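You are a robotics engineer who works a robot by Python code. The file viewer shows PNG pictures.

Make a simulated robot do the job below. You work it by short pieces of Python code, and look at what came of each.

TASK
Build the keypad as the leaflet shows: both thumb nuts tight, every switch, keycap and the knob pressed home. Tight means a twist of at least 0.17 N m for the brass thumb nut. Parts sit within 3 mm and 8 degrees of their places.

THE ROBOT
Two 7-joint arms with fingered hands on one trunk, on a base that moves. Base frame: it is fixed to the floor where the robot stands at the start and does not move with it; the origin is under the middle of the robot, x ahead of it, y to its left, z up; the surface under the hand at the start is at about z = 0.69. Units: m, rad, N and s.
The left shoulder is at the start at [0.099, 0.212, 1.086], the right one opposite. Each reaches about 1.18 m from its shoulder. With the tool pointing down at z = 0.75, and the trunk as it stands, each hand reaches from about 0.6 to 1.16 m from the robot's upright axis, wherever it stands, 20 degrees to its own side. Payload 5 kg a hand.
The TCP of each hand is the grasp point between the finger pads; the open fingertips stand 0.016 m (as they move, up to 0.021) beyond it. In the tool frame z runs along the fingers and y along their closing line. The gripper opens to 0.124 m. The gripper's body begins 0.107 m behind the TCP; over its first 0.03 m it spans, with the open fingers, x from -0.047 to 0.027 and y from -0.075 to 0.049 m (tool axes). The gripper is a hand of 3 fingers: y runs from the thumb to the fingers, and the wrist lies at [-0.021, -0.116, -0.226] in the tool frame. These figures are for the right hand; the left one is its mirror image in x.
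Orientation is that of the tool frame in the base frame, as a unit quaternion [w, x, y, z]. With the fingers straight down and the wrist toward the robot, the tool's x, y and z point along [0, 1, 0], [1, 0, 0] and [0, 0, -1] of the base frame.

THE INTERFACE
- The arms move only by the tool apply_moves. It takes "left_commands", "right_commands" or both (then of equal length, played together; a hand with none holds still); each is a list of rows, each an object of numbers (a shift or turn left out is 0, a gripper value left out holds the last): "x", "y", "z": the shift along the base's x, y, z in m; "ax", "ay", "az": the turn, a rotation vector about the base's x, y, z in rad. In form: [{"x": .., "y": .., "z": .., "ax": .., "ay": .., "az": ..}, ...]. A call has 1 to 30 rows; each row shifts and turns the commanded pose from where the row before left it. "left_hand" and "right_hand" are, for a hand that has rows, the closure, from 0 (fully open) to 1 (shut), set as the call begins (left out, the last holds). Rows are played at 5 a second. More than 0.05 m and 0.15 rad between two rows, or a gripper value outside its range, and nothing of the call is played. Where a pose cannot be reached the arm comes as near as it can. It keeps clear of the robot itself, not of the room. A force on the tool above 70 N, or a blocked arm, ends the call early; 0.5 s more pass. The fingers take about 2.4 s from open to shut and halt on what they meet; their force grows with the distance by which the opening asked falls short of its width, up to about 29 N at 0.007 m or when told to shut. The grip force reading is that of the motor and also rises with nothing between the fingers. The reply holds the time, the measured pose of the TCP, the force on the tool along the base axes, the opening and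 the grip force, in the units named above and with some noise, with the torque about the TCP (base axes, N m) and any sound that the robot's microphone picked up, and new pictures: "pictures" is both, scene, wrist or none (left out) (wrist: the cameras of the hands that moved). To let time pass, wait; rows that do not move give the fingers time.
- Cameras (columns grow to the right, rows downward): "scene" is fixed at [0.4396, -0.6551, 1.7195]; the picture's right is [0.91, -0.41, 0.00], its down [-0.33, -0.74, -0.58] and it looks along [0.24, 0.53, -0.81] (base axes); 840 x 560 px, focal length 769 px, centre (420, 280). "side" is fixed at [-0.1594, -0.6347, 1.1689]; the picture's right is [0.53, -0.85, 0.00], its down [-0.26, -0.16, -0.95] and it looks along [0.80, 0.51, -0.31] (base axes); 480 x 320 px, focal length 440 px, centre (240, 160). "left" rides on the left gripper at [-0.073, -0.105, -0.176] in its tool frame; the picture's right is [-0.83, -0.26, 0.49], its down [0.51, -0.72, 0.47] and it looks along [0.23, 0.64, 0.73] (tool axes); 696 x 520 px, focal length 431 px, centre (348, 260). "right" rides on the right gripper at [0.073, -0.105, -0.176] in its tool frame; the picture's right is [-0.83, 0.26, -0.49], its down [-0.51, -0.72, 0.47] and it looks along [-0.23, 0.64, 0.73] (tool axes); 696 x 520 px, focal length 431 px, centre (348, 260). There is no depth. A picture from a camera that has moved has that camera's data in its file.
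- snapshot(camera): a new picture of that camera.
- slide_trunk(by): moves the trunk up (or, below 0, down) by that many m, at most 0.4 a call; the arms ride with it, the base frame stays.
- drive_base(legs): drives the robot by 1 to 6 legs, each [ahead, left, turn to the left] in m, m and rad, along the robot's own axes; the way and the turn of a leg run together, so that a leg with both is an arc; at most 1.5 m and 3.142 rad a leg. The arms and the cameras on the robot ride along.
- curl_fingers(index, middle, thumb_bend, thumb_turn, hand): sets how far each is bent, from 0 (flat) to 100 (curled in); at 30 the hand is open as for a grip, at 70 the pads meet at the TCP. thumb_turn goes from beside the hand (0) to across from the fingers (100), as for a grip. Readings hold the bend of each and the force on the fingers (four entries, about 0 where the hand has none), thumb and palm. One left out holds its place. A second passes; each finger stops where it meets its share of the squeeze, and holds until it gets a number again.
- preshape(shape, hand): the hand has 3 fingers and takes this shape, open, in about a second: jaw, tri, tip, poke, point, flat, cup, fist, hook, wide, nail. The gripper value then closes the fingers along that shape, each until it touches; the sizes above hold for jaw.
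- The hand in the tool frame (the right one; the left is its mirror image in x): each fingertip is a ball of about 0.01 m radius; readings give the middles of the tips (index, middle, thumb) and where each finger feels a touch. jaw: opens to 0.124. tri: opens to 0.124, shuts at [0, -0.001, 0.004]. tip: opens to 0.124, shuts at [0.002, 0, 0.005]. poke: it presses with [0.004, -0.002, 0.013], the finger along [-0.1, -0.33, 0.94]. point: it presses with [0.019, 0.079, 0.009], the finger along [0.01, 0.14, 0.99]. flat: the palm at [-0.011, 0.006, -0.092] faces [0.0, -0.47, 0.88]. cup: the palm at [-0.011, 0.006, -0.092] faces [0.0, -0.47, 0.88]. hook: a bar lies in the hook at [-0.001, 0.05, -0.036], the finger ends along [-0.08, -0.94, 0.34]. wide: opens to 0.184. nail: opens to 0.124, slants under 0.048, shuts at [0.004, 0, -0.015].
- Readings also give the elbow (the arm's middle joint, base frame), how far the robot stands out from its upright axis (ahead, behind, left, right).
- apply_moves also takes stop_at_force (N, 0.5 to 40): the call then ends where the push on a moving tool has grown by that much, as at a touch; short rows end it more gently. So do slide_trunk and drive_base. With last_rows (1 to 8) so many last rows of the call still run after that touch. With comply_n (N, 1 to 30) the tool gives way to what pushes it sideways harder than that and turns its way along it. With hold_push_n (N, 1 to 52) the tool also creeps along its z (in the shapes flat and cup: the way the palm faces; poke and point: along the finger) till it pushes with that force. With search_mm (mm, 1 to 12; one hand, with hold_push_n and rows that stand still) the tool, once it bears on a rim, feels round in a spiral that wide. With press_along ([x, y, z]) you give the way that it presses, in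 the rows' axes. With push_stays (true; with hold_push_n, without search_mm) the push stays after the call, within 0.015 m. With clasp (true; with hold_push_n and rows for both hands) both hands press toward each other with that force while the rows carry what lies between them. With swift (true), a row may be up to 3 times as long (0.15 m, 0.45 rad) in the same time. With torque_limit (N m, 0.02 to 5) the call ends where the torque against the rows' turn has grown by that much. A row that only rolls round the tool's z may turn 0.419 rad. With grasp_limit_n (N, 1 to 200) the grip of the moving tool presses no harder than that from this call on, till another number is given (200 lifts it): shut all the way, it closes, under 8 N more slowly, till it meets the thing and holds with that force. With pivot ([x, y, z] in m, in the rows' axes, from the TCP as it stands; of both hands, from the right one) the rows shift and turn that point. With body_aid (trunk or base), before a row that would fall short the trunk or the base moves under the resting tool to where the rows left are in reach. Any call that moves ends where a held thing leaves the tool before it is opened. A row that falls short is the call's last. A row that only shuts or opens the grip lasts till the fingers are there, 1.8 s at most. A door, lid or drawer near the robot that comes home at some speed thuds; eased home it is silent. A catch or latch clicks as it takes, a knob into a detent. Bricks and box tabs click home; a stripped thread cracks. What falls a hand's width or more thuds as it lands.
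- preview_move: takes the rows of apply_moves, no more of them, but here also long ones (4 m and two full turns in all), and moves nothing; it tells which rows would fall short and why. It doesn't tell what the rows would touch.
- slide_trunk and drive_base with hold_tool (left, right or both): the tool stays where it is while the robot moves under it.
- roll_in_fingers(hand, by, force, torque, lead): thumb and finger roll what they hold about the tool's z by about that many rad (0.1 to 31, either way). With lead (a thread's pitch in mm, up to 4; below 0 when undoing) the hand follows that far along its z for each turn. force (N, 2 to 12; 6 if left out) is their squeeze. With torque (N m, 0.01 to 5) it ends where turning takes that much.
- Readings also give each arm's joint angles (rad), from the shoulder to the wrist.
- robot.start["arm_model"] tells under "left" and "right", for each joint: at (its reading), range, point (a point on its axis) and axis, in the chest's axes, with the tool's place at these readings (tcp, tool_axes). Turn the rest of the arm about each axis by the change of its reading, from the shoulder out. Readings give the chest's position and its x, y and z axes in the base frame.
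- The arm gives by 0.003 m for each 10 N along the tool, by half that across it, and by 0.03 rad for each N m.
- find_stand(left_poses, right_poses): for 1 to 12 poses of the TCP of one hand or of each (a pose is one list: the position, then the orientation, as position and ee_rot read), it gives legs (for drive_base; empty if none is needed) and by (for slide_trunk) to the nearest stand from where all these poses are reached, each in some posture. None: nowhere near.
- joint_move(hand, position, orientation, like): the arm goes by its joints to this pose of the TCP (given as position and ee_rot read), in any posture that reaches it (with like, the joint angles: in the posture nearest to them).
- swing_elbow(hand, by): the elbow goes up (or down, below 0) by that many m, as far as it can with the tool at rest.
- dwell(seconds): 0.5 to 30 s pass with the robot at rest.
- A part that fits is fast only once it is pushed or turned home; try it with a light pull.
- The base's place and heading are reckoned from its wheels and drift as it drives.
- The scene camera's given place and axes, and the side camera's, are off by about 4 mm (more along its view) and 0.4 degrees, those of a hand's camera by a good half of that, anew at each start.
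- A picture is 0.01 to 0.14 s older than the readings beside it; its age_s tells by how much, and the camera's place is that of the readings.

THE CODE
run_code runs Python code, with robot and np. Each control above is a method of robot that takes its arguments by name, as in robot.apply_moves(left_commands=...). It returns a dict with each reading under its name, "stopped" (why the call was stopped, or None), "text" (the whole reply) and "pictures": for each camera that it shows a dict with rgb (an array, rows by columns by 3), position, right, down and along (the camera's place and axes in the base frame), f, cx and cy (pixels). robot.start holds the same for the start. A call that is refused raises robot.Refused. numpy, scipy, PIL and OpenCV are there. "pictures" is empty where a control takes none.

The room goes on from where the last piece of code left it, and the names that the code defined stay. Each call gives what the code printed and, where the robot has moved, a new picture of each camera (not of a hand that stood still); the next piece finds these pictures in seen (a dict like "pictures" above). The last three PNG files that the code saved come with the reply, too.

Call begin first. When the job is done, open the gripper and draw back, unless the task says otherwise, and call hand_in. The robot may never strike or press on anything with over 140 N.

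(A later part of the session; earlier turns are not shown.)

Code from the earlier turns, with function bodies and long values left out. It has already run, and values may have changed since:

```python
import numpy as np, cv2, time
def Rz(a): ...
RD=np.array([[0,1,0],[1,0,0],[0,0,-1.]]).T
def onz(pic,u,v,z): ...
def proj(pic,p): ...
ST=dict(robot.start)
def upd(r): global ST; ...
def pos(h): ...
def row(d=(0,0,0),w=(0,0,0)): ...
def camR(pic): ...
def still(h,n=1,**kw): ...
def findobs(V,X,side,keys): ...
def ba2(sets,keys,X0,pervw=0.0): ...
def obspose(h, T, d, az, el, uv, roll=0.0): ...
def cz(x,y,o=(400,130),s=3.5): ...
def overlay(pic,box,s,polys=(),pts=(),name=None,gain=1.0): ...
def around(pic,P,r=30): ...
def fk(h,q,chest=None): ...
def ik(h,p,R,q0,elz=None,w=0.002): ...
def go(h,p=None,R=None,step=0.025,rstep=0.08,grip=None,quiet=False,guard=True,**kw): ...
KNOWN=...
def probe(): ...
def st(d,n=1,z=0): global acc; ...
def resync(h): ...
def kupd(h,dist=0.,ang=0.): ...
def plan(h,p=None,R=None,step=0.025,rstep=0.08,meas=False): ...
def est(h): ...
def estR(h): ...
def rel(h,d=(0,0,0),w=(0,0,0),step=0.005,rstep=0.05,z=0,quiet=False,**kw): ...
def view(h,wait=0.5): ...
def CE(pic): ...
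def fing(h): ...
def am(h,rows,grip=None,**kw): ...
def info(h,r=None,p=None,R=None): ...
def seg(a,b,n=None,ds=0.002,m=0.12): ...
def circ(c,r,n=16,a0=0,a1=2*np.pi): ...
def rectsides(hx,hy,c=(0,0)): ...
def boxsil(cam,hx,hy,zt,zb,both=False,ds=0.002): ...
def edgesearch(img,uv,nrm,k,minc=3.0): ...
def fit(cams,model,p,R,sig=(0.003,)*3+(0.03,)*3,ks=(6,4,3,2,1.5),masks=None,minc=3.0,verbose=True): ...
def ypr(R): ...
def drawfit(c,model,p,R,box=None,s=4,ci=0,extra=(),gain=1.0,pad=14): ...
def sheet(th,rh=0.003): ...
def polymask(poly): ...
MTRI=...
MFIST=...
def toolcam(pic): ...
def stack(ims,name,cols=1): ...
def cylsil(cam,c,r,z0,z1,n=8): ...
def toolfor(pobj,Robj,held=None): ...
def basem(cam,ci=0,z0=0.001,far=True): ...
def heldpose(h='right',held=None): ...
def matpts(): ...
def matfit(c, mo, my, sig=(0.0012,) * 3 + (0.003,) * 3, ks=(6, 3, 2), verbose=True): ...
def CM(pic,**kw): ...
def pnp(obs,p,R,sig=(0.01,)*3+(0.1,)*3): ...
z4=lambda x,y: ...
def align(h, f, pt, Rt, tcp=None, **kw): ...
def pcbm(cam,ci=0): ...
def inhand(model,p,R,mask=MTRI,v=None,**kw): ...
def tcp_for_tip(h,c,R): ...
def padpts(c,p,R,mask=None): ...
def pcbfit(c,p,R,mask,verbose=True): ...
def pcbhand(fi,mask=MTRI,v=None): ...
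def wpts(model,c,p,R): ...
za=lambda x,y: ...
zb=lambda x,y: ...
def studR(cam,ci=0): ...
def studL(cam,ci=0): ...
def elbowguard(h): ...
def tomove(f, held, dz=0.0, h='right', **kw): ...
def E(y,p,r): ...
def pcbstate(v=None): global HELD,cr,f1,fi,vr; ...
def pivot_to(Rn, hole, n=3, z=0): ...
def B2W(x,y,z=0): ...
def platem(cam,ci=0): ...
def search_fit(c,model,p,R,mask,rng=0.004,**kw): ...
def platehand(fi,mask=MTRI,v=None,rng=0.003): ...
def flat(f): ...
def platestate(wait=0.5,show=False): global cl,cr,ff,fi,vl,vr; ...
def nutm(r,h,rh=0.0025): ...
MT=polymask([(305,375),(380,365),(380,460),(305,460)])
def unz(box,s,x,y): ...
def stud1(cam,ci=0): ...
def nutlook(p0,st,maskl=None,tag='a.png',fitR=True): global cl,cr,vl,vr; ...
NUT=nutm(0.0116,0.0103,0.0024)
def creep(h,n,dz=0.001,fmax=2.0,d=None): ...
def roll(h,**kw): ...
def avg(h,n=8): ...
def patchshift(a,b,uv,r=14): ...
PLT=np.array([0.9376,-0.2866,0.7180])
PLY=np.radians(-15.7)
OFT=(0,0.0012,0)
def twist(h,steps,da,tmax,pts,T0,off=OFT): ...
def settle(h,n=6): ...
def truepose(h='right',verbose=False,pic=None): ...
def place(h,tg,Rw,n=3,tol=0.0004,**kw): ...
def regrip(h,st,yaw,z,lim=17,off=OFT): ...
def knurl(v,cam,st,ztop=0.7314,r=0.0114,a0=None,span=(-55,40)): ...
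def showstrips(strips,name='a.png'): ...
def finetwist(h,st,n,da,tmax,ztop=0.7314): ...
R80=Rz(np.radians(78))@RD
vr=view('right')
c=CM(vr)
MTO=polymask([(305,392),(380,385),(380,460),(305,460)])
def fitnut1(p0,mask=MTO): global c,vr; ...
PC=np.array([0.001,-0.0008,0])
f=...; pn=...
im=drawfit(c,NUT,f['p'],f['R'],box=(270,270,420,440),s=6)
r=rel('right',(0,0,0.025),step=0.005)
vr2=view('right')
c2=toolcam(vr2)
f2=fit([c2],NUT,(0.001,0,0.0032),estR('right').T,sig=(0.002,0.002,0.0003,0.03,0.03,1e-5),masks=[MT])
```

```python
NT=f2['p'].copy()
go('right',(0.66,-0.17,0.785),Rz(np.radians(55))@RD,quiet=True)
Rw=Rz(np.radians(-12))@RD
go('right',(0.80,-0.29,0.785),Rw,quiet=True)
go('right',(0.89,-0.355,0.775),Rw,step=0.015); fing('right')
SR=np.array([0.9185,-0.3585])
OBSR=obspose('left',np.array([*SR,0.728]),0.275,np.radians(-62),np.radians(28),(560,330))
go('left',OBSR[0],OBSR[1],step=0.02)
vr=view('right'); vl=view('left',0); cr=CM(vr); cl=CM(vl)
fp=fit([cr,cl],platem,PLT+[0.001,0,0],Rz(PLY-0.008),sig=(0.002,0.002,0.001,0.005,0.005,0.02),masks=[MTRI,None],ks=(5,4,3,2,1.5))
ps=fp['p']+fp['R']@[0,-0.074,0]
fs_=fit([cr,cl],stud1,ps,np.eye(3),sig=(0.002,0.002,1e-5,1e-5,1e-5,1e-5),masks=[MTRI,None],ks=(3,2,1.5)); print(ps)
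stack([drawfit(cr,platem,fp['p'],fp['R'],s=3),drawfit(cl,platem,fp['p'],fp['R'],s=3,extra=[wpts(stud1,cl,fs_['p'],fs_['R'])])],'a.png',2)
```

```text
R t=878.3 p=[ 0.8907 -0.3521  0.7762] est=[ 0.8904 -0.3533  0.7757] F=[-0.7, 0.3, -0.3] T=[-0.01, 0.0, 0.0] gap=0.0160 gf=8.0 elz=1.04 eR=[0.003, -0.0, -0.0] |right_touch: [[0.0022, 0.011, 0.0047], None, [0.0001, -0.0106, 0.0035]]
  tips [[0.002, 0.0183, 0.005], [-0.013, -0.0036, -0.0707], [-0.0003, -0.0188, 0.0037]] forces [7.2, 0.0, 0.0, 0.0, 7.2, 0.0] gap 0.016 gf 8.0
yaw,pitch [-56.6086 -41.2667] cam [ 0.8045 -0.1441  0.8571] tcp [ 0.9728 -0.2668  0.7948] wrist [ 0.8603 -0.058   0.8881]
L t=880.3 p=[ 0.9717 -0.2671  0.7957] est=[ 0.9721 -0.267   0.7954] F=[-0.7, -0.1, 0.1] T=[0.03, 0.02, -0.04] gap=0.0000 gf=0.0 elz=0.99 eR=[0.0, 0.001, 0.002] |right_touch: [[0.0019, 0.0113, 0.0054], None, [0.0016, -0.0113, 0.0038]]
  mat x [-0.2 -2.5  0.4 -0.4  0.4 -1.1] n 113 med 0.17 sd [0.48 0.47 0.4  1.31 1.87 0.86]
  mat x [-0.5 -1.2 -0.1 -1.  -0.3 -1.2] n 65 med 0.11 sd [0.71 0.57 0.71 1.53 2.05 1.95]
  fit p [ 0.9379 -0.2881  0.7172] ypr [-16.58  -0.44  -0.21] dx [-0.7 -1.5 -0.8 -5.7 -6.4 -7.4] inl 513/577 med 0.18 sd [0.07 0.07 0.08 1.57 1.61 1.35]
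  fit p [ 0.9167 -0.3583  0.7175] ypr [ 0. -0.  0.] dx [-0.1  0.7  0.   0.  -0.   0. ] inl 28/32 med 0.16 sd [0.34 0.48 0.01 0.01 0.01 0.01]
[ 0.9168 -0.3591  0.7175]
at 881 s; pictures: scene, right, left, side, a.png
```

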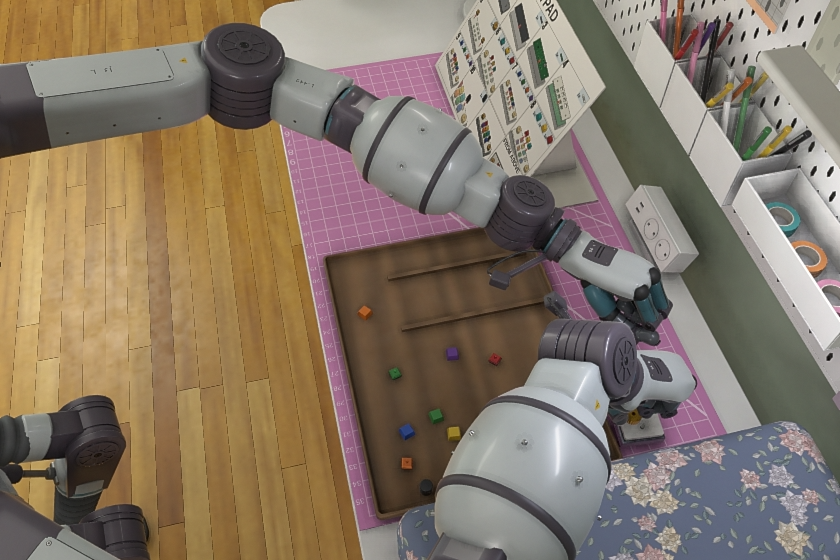

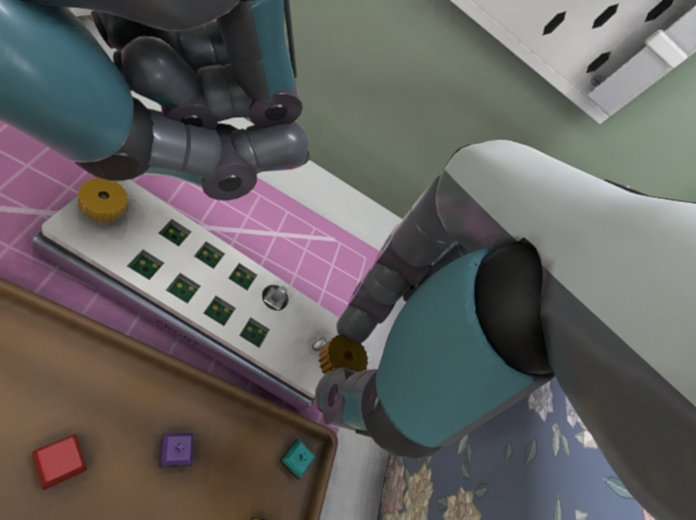

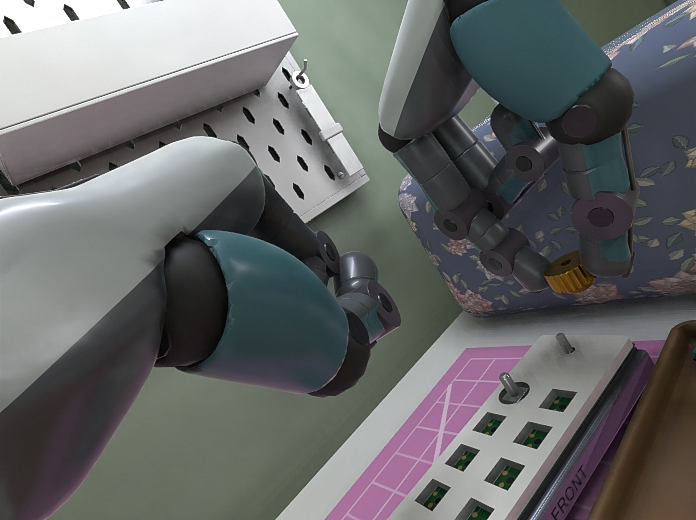

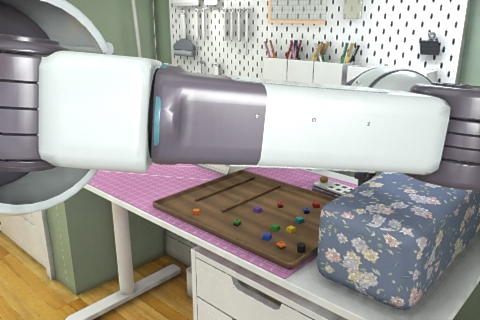

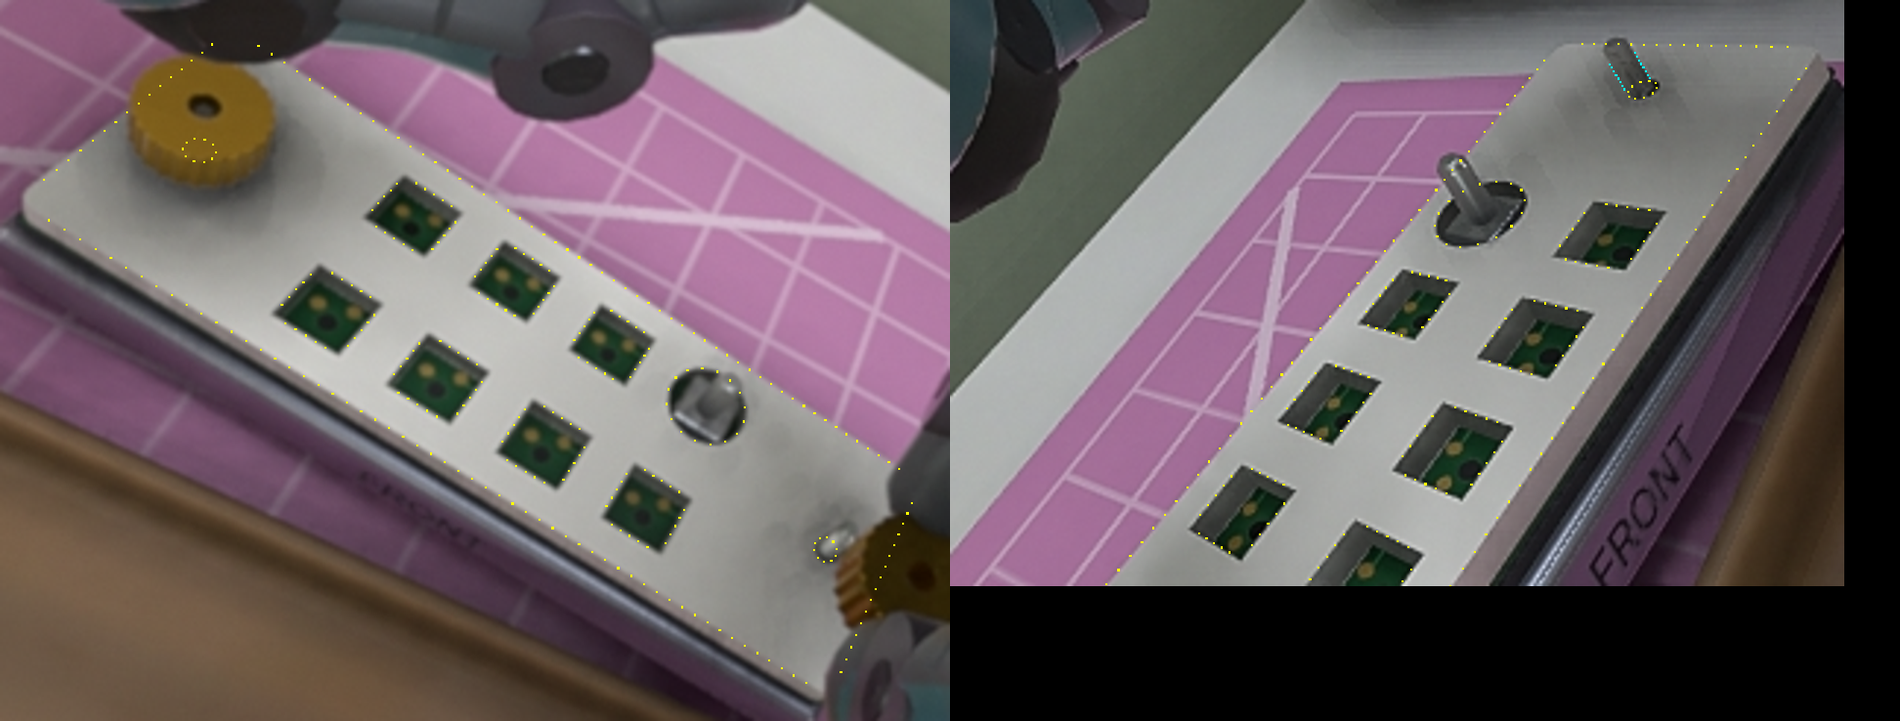

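```python
PLT=np.array([0.9381,-0.2874,0.7180]); PLY=np.radians(-16.5)
def P2W(x,y,z=0.): return PLT+Rz(PLY)@np.array([x,y,z])
def CP(pic,mask=None,verbose=False,model=None,ks=(4,3,2,1.5)):
    c=CM(pic,verbose=False)
    if mask is None: mask=MTRI if pic['hand']=='right' else MFIST
    f=fit([c],model or platem,PLT,Rz(PLY),sig=(0.0015,0.0015,0.0006,0.002,0.002,0.008),masks=[mask],ks=ks,verbose=verbose)
    Q=Rz(PLY)@f['R'].T; q=dict(c); q['position']=PLT+Q@(c['position']-f['p'])
    for k in ('right','down','along'): q[k]=Q@c[k]
    q['pf']=f['x']; q['inl']=f['inl']
    return q
cr=CP(vr,verbose=True); cl=CP(vl,verbose=True)
fs_=fit([cr,cl],stud1,P2W(0,-0.074),np.eye(3),sig=(0.002,0.002,1e-5,1e-5,1e-5,1e-5),masks=[MTRI,None],ks=(3,2,1.5)); print(P2W(0,-0.074))
SR=(fs_['p'][:2]+P2W(0,-0.074)[:2])/2; print('SR',SR)
CL0=cl
def nutlook(p0,st,maskl=None,tag='a.png',fitR=True):
    global vr,vl,cr,cl
    vr=view('right'); vl=view('left',0); cr=CP(vr); cl=CP(vl)
    u=proj(cl,p0).astype(int); b=(u[0]-70,u[1]-60,u[0]+70,u[1]+80)
    ml=polymask([(u[0]+6,u[1]-20),(u[0]+70,u[1]-20),(u[0]+70,u[1]+22),(u[0]+24,u[1]+21),(u[0]+12,u[1]+14),(u[0]+6,u[1])]) if maskl is None else maskl
    f=fit([cr,cl],NUT,p0,np.eye(3),sig=(0.002,0.002,0.002,0.03,0.03,1e-5),masks=[MT,ml],ks=(4,3,2,1.5))
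    print('  off stud mm',np.round((f['p'][:2]-st)*1000,2),'in tool',estR('right').T@(f['p']-est('right')),'plate dx',np.round(cr['pf']*1000,1),cr['inl'],np.round(cl['pf']*1000,1),cl['inl'])
    ax=np.array([[*st,z] for z in np.arange(0.718,0.755,0.001)])
    stack([drawfit(cr,NUT,f['p'],f['R'],box=(270,280,410,420),s=5,extra=[ax]),drawfit(cl,NUT,f['p'],f['R'],box=b,s=5,extra=[ax])],tag,2)
    return f
tg=np.array([*SR,0])-Rw@NT
go('right',(tg[0],tg[1],0.765),Rw,step=0.01,quiet=True)
go('right',(tg[0],tg[1],0.750),Rw,step=0.005,stop_at_force=3)
fn=nutlook(np.array([*SR,0.7468]),SR)
```

```text
fit p [ 0.9373 -0.2879  0.7185] ypr [-16.45  -0.07  -0.01] dx [-0.8 -0.5  0.5 -0.4 -1.1  0.9] inl 282/320 med 0.19 sd [0.15 0.06 0.26 1.8  1.81 1.37]
  fit p [ 0.9368 -0.2872  0.7182] ypr [-16.44  -0.06  -0.05] dx [-1.3  0.2  0.2 -1.1 -0.8  1. ] inl 251/257 med 0.07 sd [0.2  0.21 0.21 1.46 1.36 1.88]
  fit p [ 0.9177 -0.3581  0.718 ] ypr [ 0. -0.  0.] dx [ 0.6  0.2  0.   0.  -0.   0. ] inl 27/32 med 0.19 sd [0.36 0.5  0.01 0.01 0.01 0.01]
[ 0.9171 -0.3584  0.718 ]
SR [ 0.9174 -0.3583]
R t=883.1 p=[ 0.9162 -0.3606  0.749 ] est=[ 0.9173 -0.3596  0.7497] F=[0.7, 0.7, -0.2] T=[0.0, 0.02, -0.01] gap=0.0175 gf=7.4 elz=1.03 eR=[-0.004, 0.002, 0.001] |right_touch: [[0.002, 0.0118, 0.0054], None, [0.0015, -0.0119, 0.0038]]
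  fit p [ 0.9168 -0.3604  0.7455] ypr [0.01 1.66 0.73] dx [-0.5 -2.2 -1.3 12.7 29.  -0. ] inl 49/66 med 0.33 sd [ 0.21  0.23  0.26 14.4  21.51  0.01]
  off stud mm [-0.54 -2.19] in tool [-0.0009 -0.0003  0.0042] plate dx [-0.9 -0.6  0.7 -0.7 -0.9  0.8] 276 [-1.2  0.1  0.2 -0.8 -0.8  1. ] 252
at 884 s; pictures: scene, right, side, a.png
```

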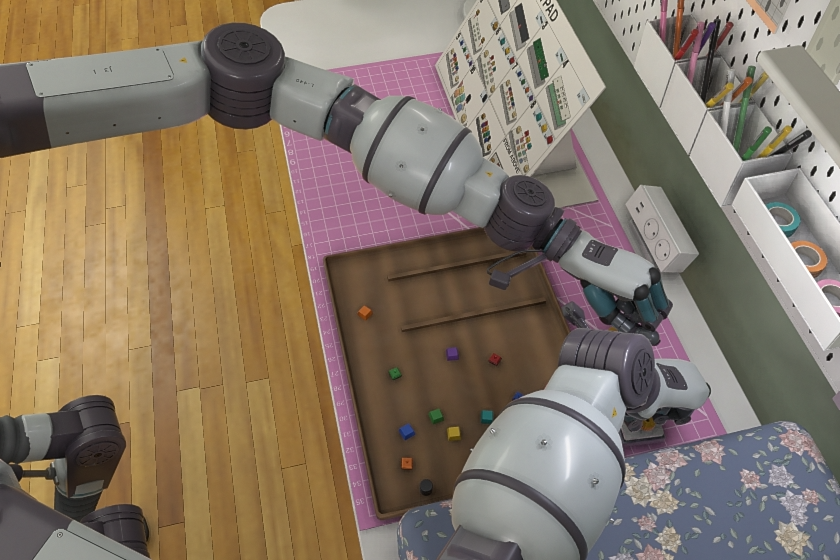

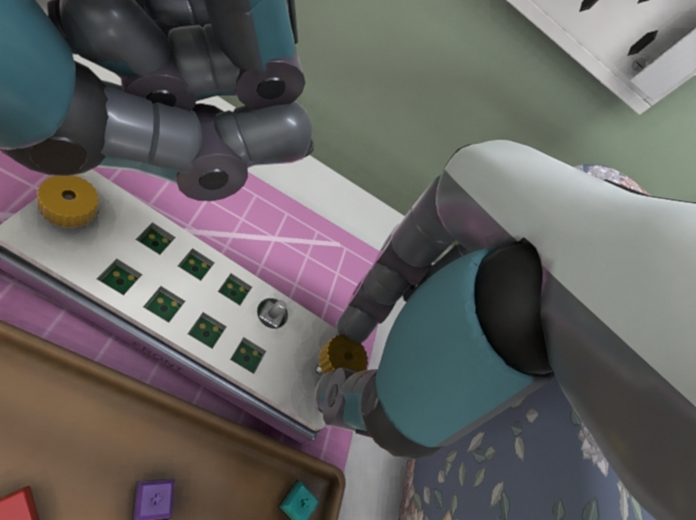

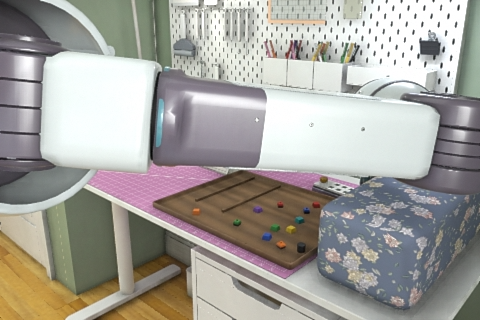

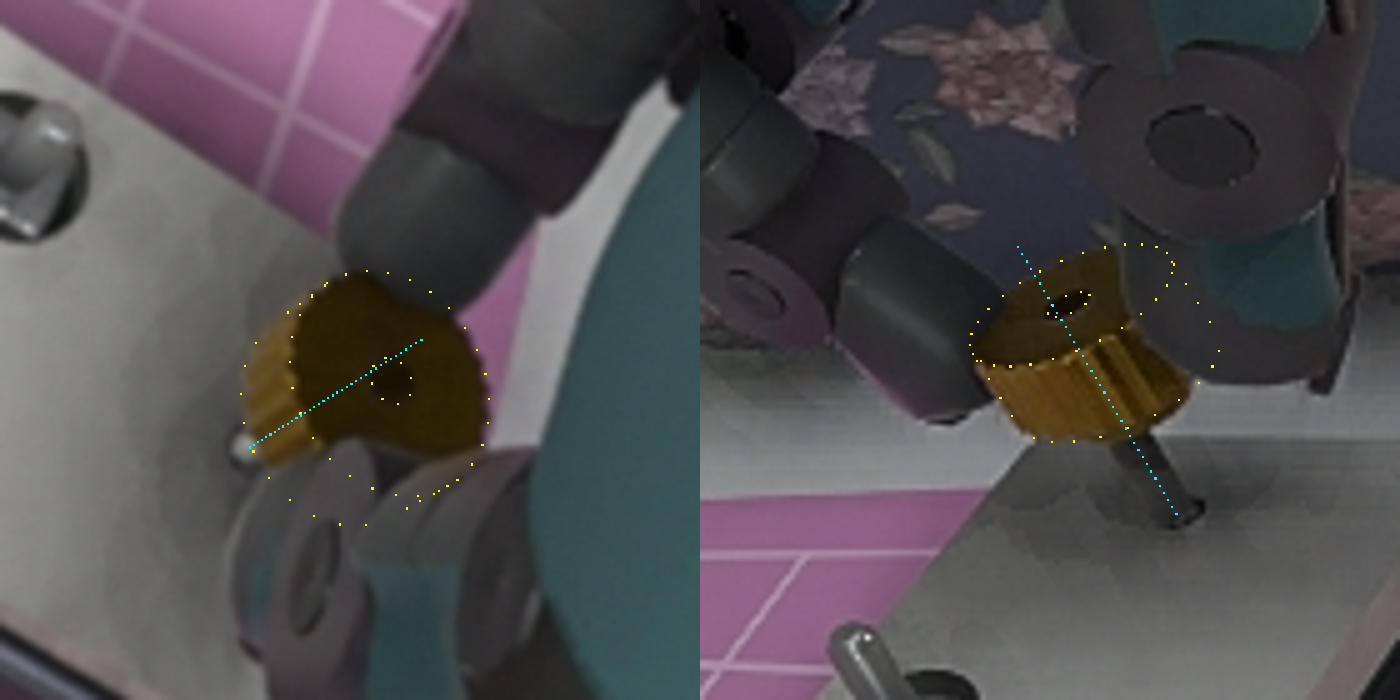

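```python
r=rel('right',(0.0008,0.0021,-0.0015),step=0.003,z=1)
fn=nutlook(np.array([*SR,0.744]),SR)
e=SR-(fn['p']-0.008*fn['R'][:,2])[:2]; print('e',e)
if np.abs(e).max()<0.0015:
    if np.abs(e).max()>0.0003: rel('right',(e[0],e[1],-0.0005),z=1)
    creep('right',12,0.001,1.5)
    fn=nutlook(np.array([*SR,0.7346]),SR)
```

```text
R t=884.0 p=[ 0.9172 -0.358   0.7476] est=[ 0.9179 -0.3576  0.748 ] F=[0.1, 0.0, -0.9] T=[0.01, 0.0, -0.01] gap=0.0175 gf=8.0 elz=1.02 |right_touch: [[0.0017, 0.0106, 0.0049], None, [0.0001, -0.0113, 0.0034]]
  fit p [ 0.9181 -0.3578  0.7443] ypr [0.01 1.59 0.83] dx [ 0.7  0.4  0.3 14.5 27.7 -0. ] inl 56/72 med 0.29 sd [ 0.19  0.21  0.22 13.06 19.73  0.01]
  off stud mm [0.71 0.44] in tool [-0.0001  0.0003  0.0037] plate dx [-0.9 -0.6  0.6 -0.5 -1.1  1.2] 270 [-1.2  0.2  0.2 -0.8 -0.9  1.2] 253
e [-0.0005 -0.0006]
R t=885.0 p=[ 0.9171 -0.3582  0.7468] est=[ 0.9173 -0.3582  0.7474] F=[0.3, 0.0, -0.3] T=[0.0, 0.01, -0.03] gap=0.0180 gf=7.9 elz=1.02 |right_touch: [[0.0022, 0.0105, 0.005], None, [-0.0005, -0.0113, 0.0031]]
   z=0.7466 F [ 0.36 -0.41  0.58] gap 0.0191 []
   z=0.7459 F [-0.17 -0.25  0.21] gap 0.0192 []
   z=0.7452 F [-0.13 -0.19 -0.16] gap 0.0192 []
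   z=0.7443 F [-0.01  0.03  0.78] gap 0.0192 []
   z=0.7431 F [ 0.12 -0.6   0.32] gap 0.0192 []
   z=0.7420 F [ 0.16 -0.67  0.47] gap 0.0192 []
   z=0.7408 F [ 0.7  -0.57  0.8 ] gap 0.0192 []
   z=0.7396 F [ 1.24 -0.36  0.29] gap 0.0192 []
   z=0.7386 F [ 0.76 -0.31  0.64] gap 0.018 []
   z=0.7376 F [ 2.01 -1.19  2.39] gap 0.0175 []
  fit p [ 0.9177 -0.3587  0.7347] ypr [0.01 0.93 0.66] dx [ 0.3 -0.5  0.1 11.5 16.2 -0. ] inl 60/72 med 0.21 sd [ 0.18  0.21  0.22 13.42 19.05  0.01]
  off stud mm [ 0.3  -0.48] in tool [-0.0004  0.0008  0.0029] plate dx [-0.8 -0.6  0.5 -0.5 -1.   1.4] 270 [-1.2  0.1  0.2 -0.7 -0.8  1.5] 237
at 895 s; pictures: scene, right, side, a.png
```

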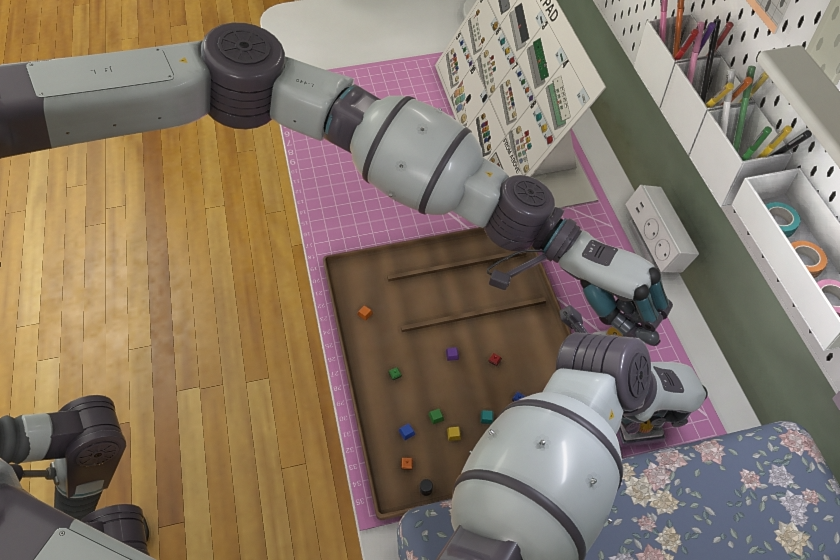

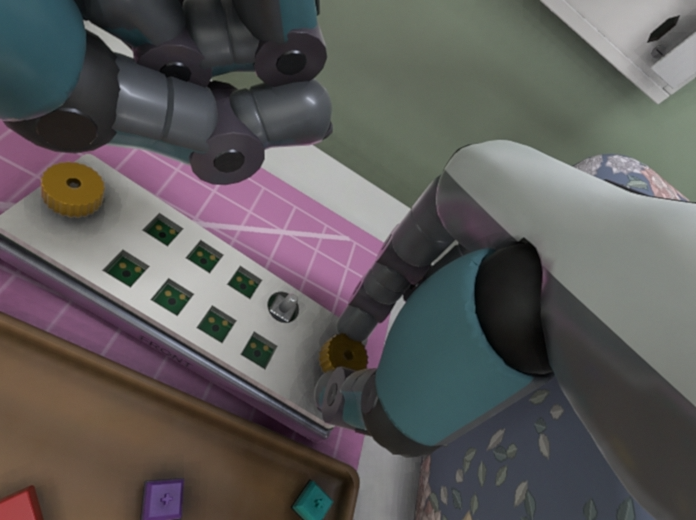

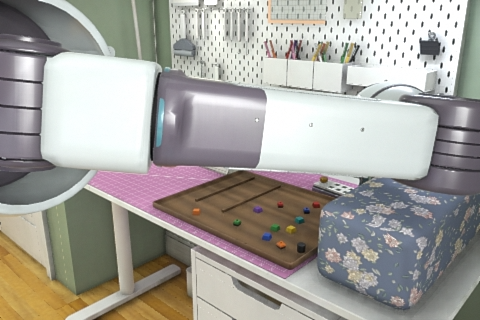

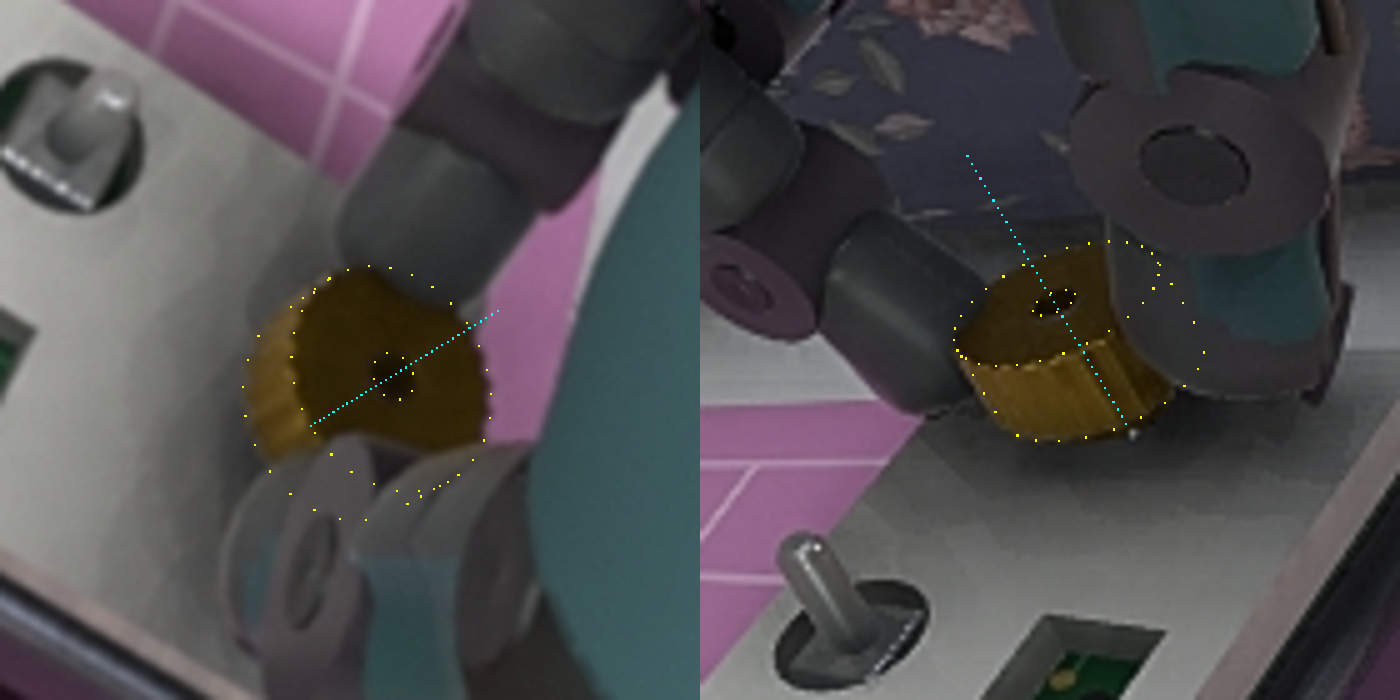

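```python
r=rel('right',(0.0003,-0.0001,0),z=2)
r=roll('right',by=12.5,force=6,lead=0.9)
fn=nutlook(np.array([*SR,0.7327]),SR,maskl=np.zeros((520,696),bool))
r=roll('right',by=8.5,force=6,lead=0.8)
fn=nutlook(np.array([*SR,0.7315]),SR,maskl=np.zeros((520,696),bool))
```

```text
R t=895.9 p=[ 0.9173 -0.3584  0.738 ] est=[ 0.9173 -0.3583  0.7377] F=[0.2, -1.0, 0.9] T=[-0.02, -0.03, -0.01] gap=0.0175 gf=7.9 elz=1.02 |left_mean force: [0.04, 0.08, -0.18] |right_mean force: [0.73, -1.0, 1.83] |right_touch: [[0.0021, 0.0107, 0.0052], None, [0.0019, -0.0117, 0.0025]]
R t=933.9 p=[ 0.9177 -0.3583  0.7357] est=[ 0.9177 -0.3583  0.7357] F=[-0.2, -0.3, -0.1] T=[0.0, -0.02, 0.01] gap=0.0220 gf=0.0 elz=1.02 |fingers rolled: 12.566 |strokes: 19
  fit p [ 0.9178 -0.3588  0.7329] ypr [0.   0.21 0.94] dx [ 0.5 -0.5  0.2 16.4  3.7 -0. ] inl 71/90 med 0.30 sd [ 0.17  0.22  0.2  12.48 13.99  0.01]
  off stud mm [ 0.48 -0.52] in tool [-0.0004  0.0002  0.0028] plate dx [-1.1 -0.5  0.6 -0.8 -1.   1.7] 265 [-1.2  0.2  0.2 -0.8 -0.9  1.3] 232
R t=962.6 p=[ 0.9164 -0.359   0.735 ] est=[ 0.9164 -0.359   0.735 ] F=[-0.3, -0.1, 1.7] T=[-0.03, 0.04, -0.02] gap=0.0153 gf=0.1 elz=1.02 |left_mean force: [0.04, -0.26, -0.01] |right_mean force: [0.31, -0.14, 0.63] |fingers rolled: 8.482 |strokes: 13
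  fit p [ 0.9176 -0.3585  0.7319] ypr [0.   0.3  0.74] dx [ 0.2 -0.3  0.4 12.9  5.2 -0. ] inl 74/90 med 0.33 sd [ 0.18  0.23  0.2  11.51 14.42  0.01]
  off stud mm [ 0.2  -0.28] in tool [0.0007 0.001  0.0031] plate dx [-1.  -0.7  0.5 -0.6 -0.6  2.8] 265 [-1.2  0.1  0.1 -0.6 -0.8  3.7] 233
at 963 s; pictures: scene, right, side, a.png
```

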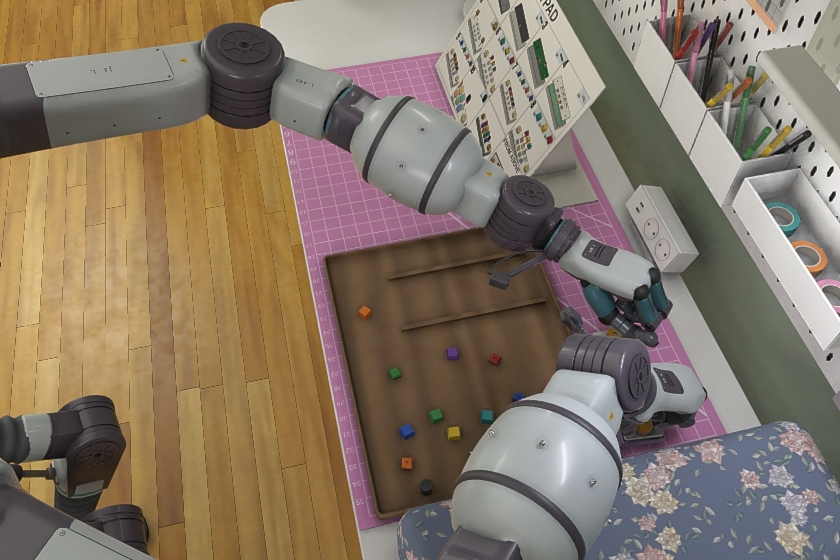

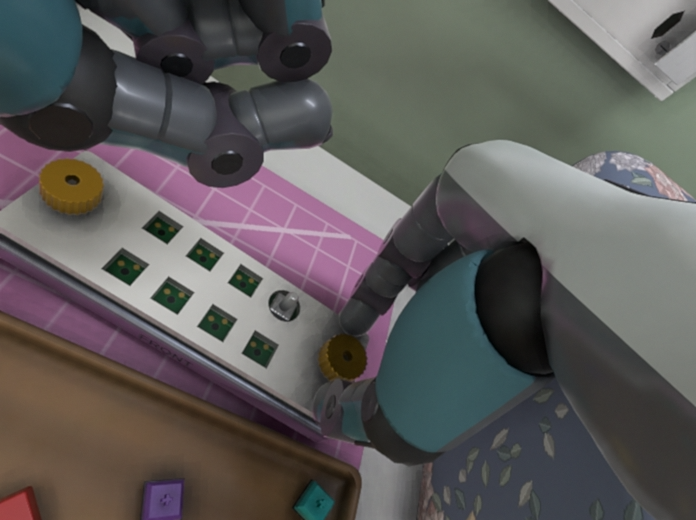

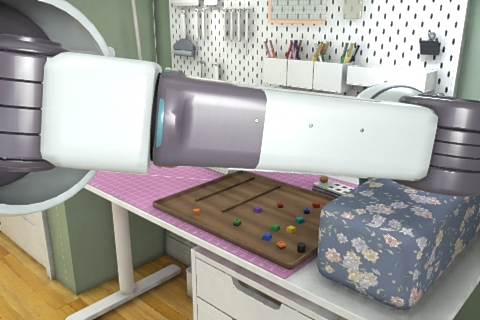

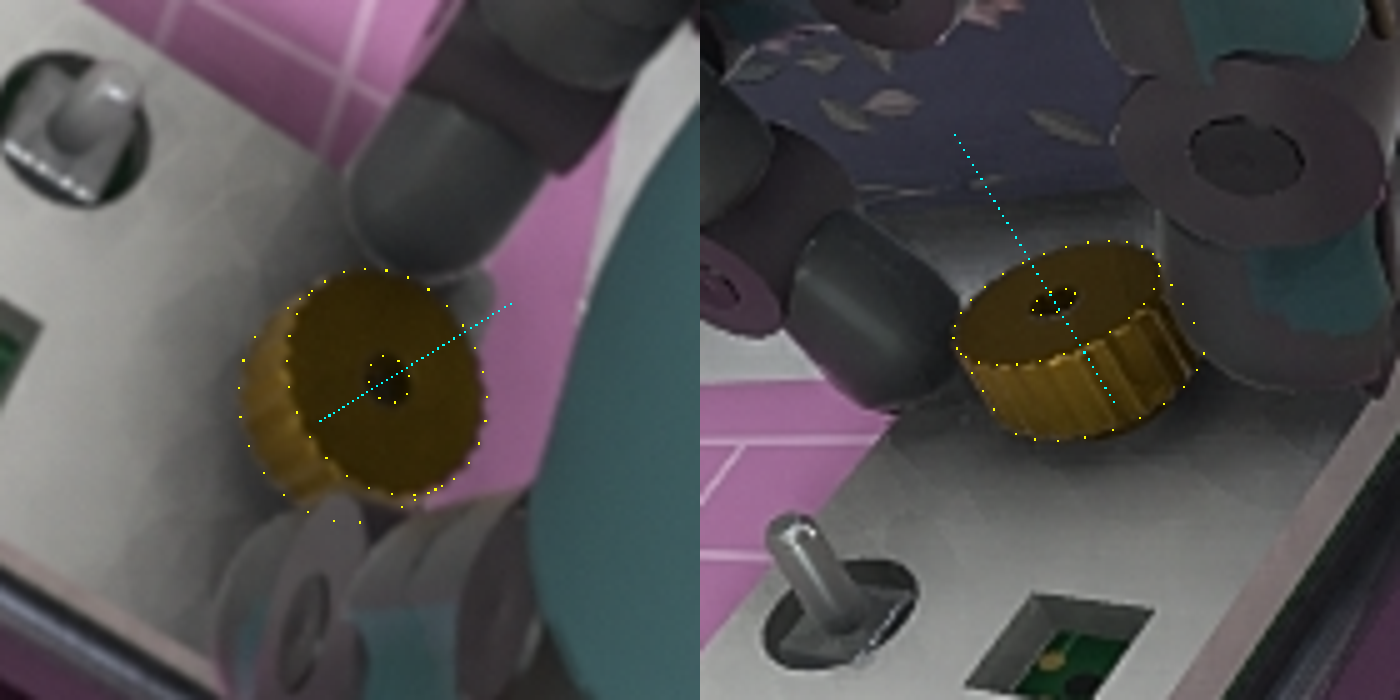

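```python
dd=np.array([-0.0011,-0.0003,0]); PLT=PLT+dd; PLY+=0.003; SR=np.array([0.9177,-0.3586])+dd[:2]
def truepose(h='right',verbose=False,pic=None):
    v=view(h) if pic is None else pic
    cw=CP(v,verbose=verbose); ct=toolcam(v)
    R=camR(cw)@camR(ct).T; p=cw['position']-R@ct['position']
    return p,R,v,cw
rel('right',(0,0,0.03),step=0.008)
upd(robot.preshape(shape='tri',hand='right')); still('right',6,grip=0.74)
Rw=Rz(np.radians(2))@RD; tg=np.array([*SR,0.7420])-Rw@np.array(OFT)
go('right',tg+[0,0,0.02],Rw,step=0.005,stop_at_force=3,quiet=True)
go('right',tg,Rw,step=0.005,stop_at_force=3)
cref=CP(view('left',0))
regrip('right',SR,2,0.7348,lim=200)
finetwist('right',SR,5,0.09,0.25)
r=still('right',4,grip=0.74); info('right',r)
```

```text
R t=966.9 p=[ 0.9172 -0.3595  0.7649] est=[ 0.9168 -0.3593  0.7649] F=[0.1, 1.4, 0.1] T=[-0.06, 0.02, -0.02] gap=0.0248 gf=0.0 elz=1.03
R t=973.5 p=[ 0.9158 -0.3584  0.7421] est=[ 0.9155 -0.3588  0.742 ] F=[-0.2, -0.4, 0.4] T=[0.01, 0.0, -0.04] gap=0.0311 gf=0.0 elz=1.02 eR=[0.001, -0.004, 0.002]
  placed err [ 0.2 -0.7 -0.5] [-0.003  0.001 -0.001] true-est [-0.8 -1.7 -1.1]
  open F [-0.04, 0.23, 0.05]
R t=982.2 p=[ 0.915  -0.3563  0.7359] est=[ 0.9158 -0.3565  0.7363] F=[-0.9, 2.0, 0.1] T=[-0.02, 0.0, -0.03] gap=0.0129 gf=29.3 elz=1.02 |left_mean force: [-0.25, -0.03, -0.01] |right_mean force: [-0.28, 0.96, -0.04] |right_touch: [[0.0087, 0.0092, 0.0046], [-0.0091, 0.0109, 0.0054], [-0.0015, -0.0099, 0.0042]]
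start T -0.017 [-1.5  1.3  0.3]
0 yaw -3.4 T 0.011 [-2.5  3.3 -0.2] 0.0121 []
1 yaw -8.2 T 0.029 [-2.2  0.9  0.4] 0.0121 []
2 yaw -13.6 T 0.019 [-0.9  0.7 -0.2] 0.0121 []
3 yaw -18.6 T 0.008 [0.8 1.4 0.2] 0.0119 []
4 yaw -23.8 T -0.002 [-0.3  1.6 -0.2] 0.0119 []
R t=994.4 p=[ 0.9162 -0.3564  0.7369] est=[ 0.9156 -0.356   0.7366] F=[0.7, 0.1, -0.4] T=[0.0, 0.01, 0.02] gap=0.0311 gf=0.0 elz=1.02 |left_mean force: [-0.07, 0.05, 0.02] |right_mean force: [0.03, 0.19, -0.63]
at 994 s; pictures: scene, right, side, a.png
```

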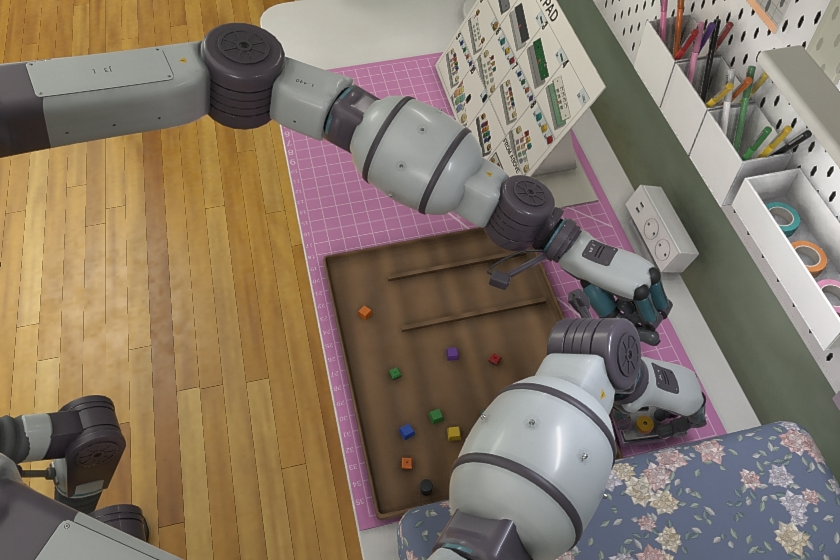

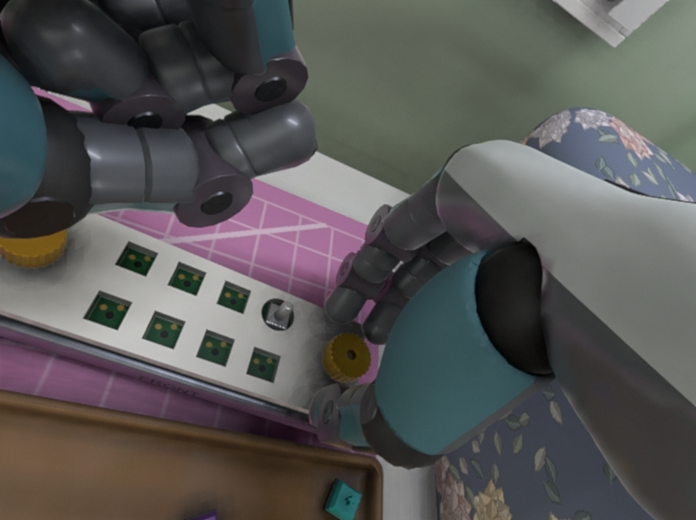

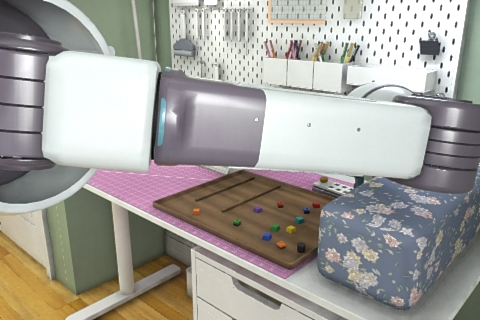

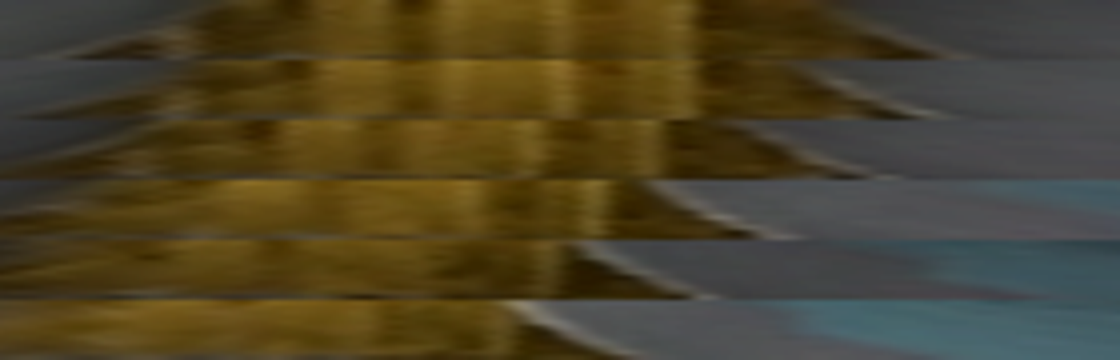

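```python
def regrip(h,st,yaw,z,lim=200,off=OFT):
    if ST[h+'_grasp_force']>1: still(h,4,grip=0.74)
    Rw=Rz(np.radians(yaw))@RD
    tg=np.array([st[0],st[1],z])-Rw@np.array(off)
    p,R,v,cw=truepose(h); b=p-est(h)
    go(h,tg-b,Rw,step=0.003,rstep=0.08,quiet=True)
    e=place(h,tg,Rw,n=3,tol=0.0005)
    r=still(h,6,grip=1.0,grasp_limit_n=lim)
    return e
def stroke(h,a=0.47,n=5):
    o=estR(h)@np.array(OFT); d=o-Rz(-a/n)@o
    r=am(h,[row(d,(0,0,-a/n))]*n)
    ex=[(k,r[k]) for k in r if k not in KNOWN and 'touch' not in k and 'mean' not in k]
    F,T=avg(h,4); Tz=T[2]-np.cross(o,F)[2]
    print('stroke t=%.0f T %.3f'%(ST['time_s'],Tz),np.round(F,1),'z',pos(h)[2],ST[h+'_finger_gap'],ex,r['stopped'])
    return Tz,F
for k in range(8):
    regrip('right',SR,2,0.7347)
    Tz,F=stroke('right')
    if Tz>0.16 or F[2]>3 or np.linalg.norm(F[:2])>6: break
still('right',4,grip=0.74)
fn=nutlook(np.array([*SR,0.7315]),SR,maskl=np.zeros((520,696),bool))
```

```text
placed err [-0.  -0.4 -0.1] [ 0.005 -0.002  0.005] true-est [-1.1 -2.1 -1.4]
stroke t=1002 T 0.025 [-0.7 -0.1  0.1] z 0.7354 0.014 [] None
  placed err [-0.  -0.8  0.9] [0.    0.002 0.001] true-est [-0.6 -0.7 -2. ]
stroke t=1013 T -0.014 [ 4.5  5.3 -0.4] z 0.7354 0.005 [] None
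  fit p [ 0.9163 -0.3596  0.7319] ypr [-0.   -0.53  0.34] dx [-0.3 -0.7  0.4  5.9 -9.3 -0. ] inl 57/89 med 0.34 sd [ 0.2   0.28  0.26 13.69 16.42  0.01]
  off stud mm [-0.26 -0.66] in tool [-0.0036  0.0018  0.0033] plate dx [ 0.5 -0.4  0.7 -0.7 -0.6  5.2] 245 [ 0.4  0.1  0.  -0.4 -0.4  5.2] 231
at 1017 s; pictures: scene, side, a.png
```

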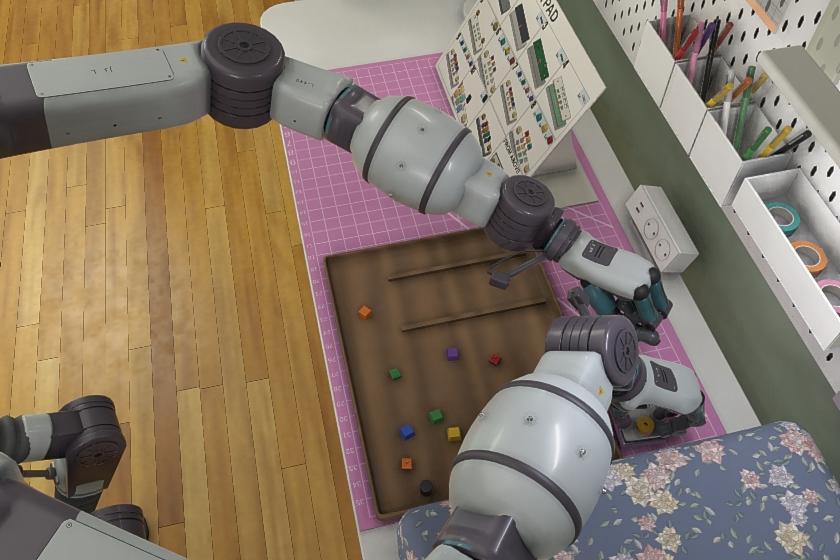

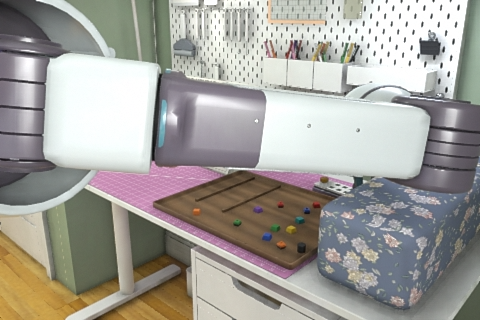

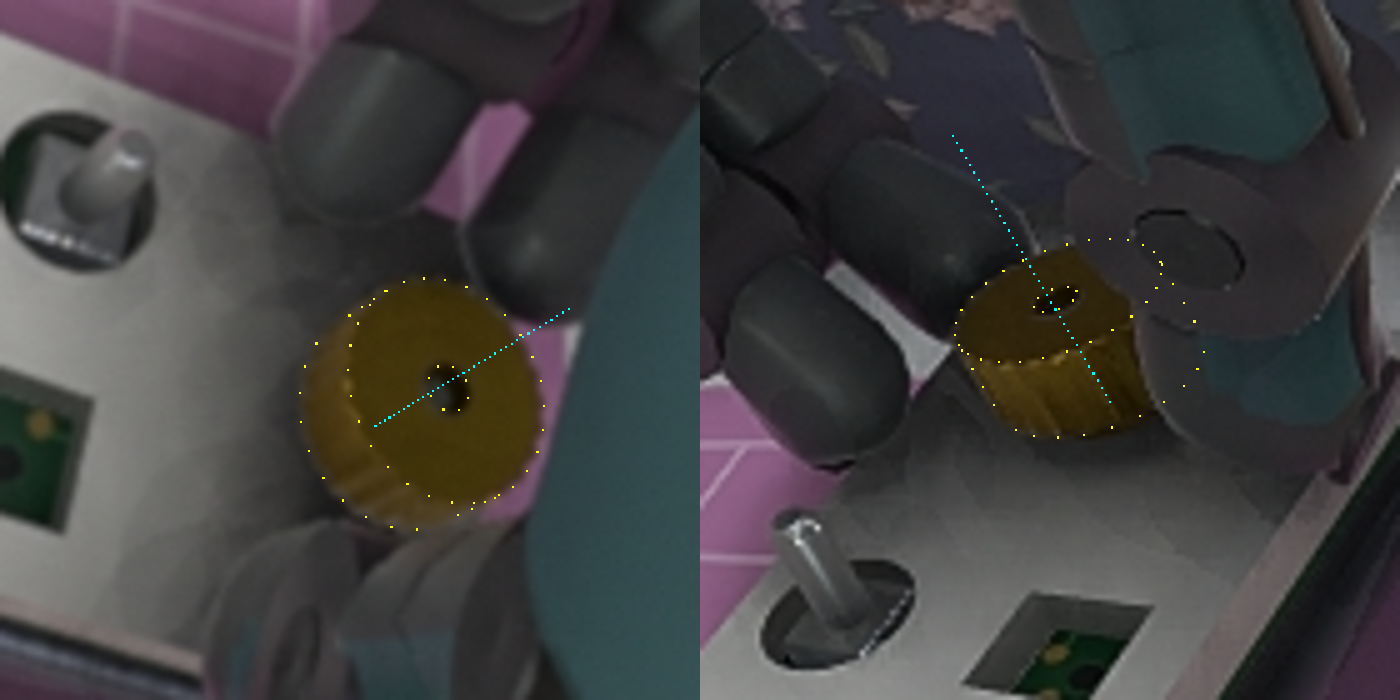

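```python
PLT=PLT+np.array([0.0004,-0.0001,0]); PLY+=0.005; SR=P2W(0,-0.074)[:2]+[0.0002,-0.0003]; print(SR)
rel('right',(0,0,0.03),step=0.008,quiet=True)
upd(robot.preshape(shape='tip',hand='right')); still('right',6,grip=0.72,grasp_limit_n=12)
Rw=Rz(np.radians(-14))@RD; tg=np.array([*SR,0.7351])-Rw@np.array([0.001,-0.0005,0])
go('right',tg+[0,0,0.02],Rw,step=0.005,stop_at_force=3,quiet=True)
p,R,v,cw=truepose('right'); b=p-est('right'); print(b)
go('right',tg-b,Rw,step=0.005,stop_at_force=3)
place('right',tg,Rw,n=3)
r=roll('right',by=5,force=10,lead=0.5)
fn=nutlook(np.array([*SR,0.7315]),SR,maskl=np.zeros((520,696),bool))
```

```text
[ 0.9172 -0.3592]
[ 0.0002  0.0001 -0.0005]
R t=1024.5 p=[ 0.9185 -0.3605  0.7363] est=[ 0.9175 -0.3604  0.7357] F=[0.2, 0.2, -0.4] T=[0.01, -0.01, -0.01] gap=0.0344 gf=0.0 elz=1.02 eR=[-0.002, 0.003, -0.005]
  placed err [ 0.2 -0.2  0.4] [ 0.002 -0.005  0.004] true-est [ 0.4  0.3 -0.7]
R t=1059.7 p=[ 0.9191 -0.3593  0.7327] est=[ 0.9191 -0.3593  0.7327] F=[1.9, 0.4, 11.3] T=[0.94, 0.27, -0.29] gap=0.0406 gf=0.0 elz=0.93 |left_mean force: [-0.34, -0.15, -1.22] |right_mean force: [2.04, 0.67, 6.53] |fingers rolled: 5.009 |strokes: 6
  fit p [ 0.9179 -0.3589  0.7321] ypr [ 0.   -0.38 -0.19] dx [ 0.8  0.3  0.6 -3.3 -6.7  0. ] inl 21/91 med 0.78 sd [ 0.2   0.36  0.33 23.6  21.05  0.01]
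  off stud mm [0.78 0.28] in tool [-0.001  -0.0007  0.0007] plate dx [-0.1  0.2  0.  -0.2  0.  -9.7] 12 [ -2.8   2.    1.6  -0.3  -3.4 -22.6] 121
at 1060 s; pictures: scene, right, side, a.png
```

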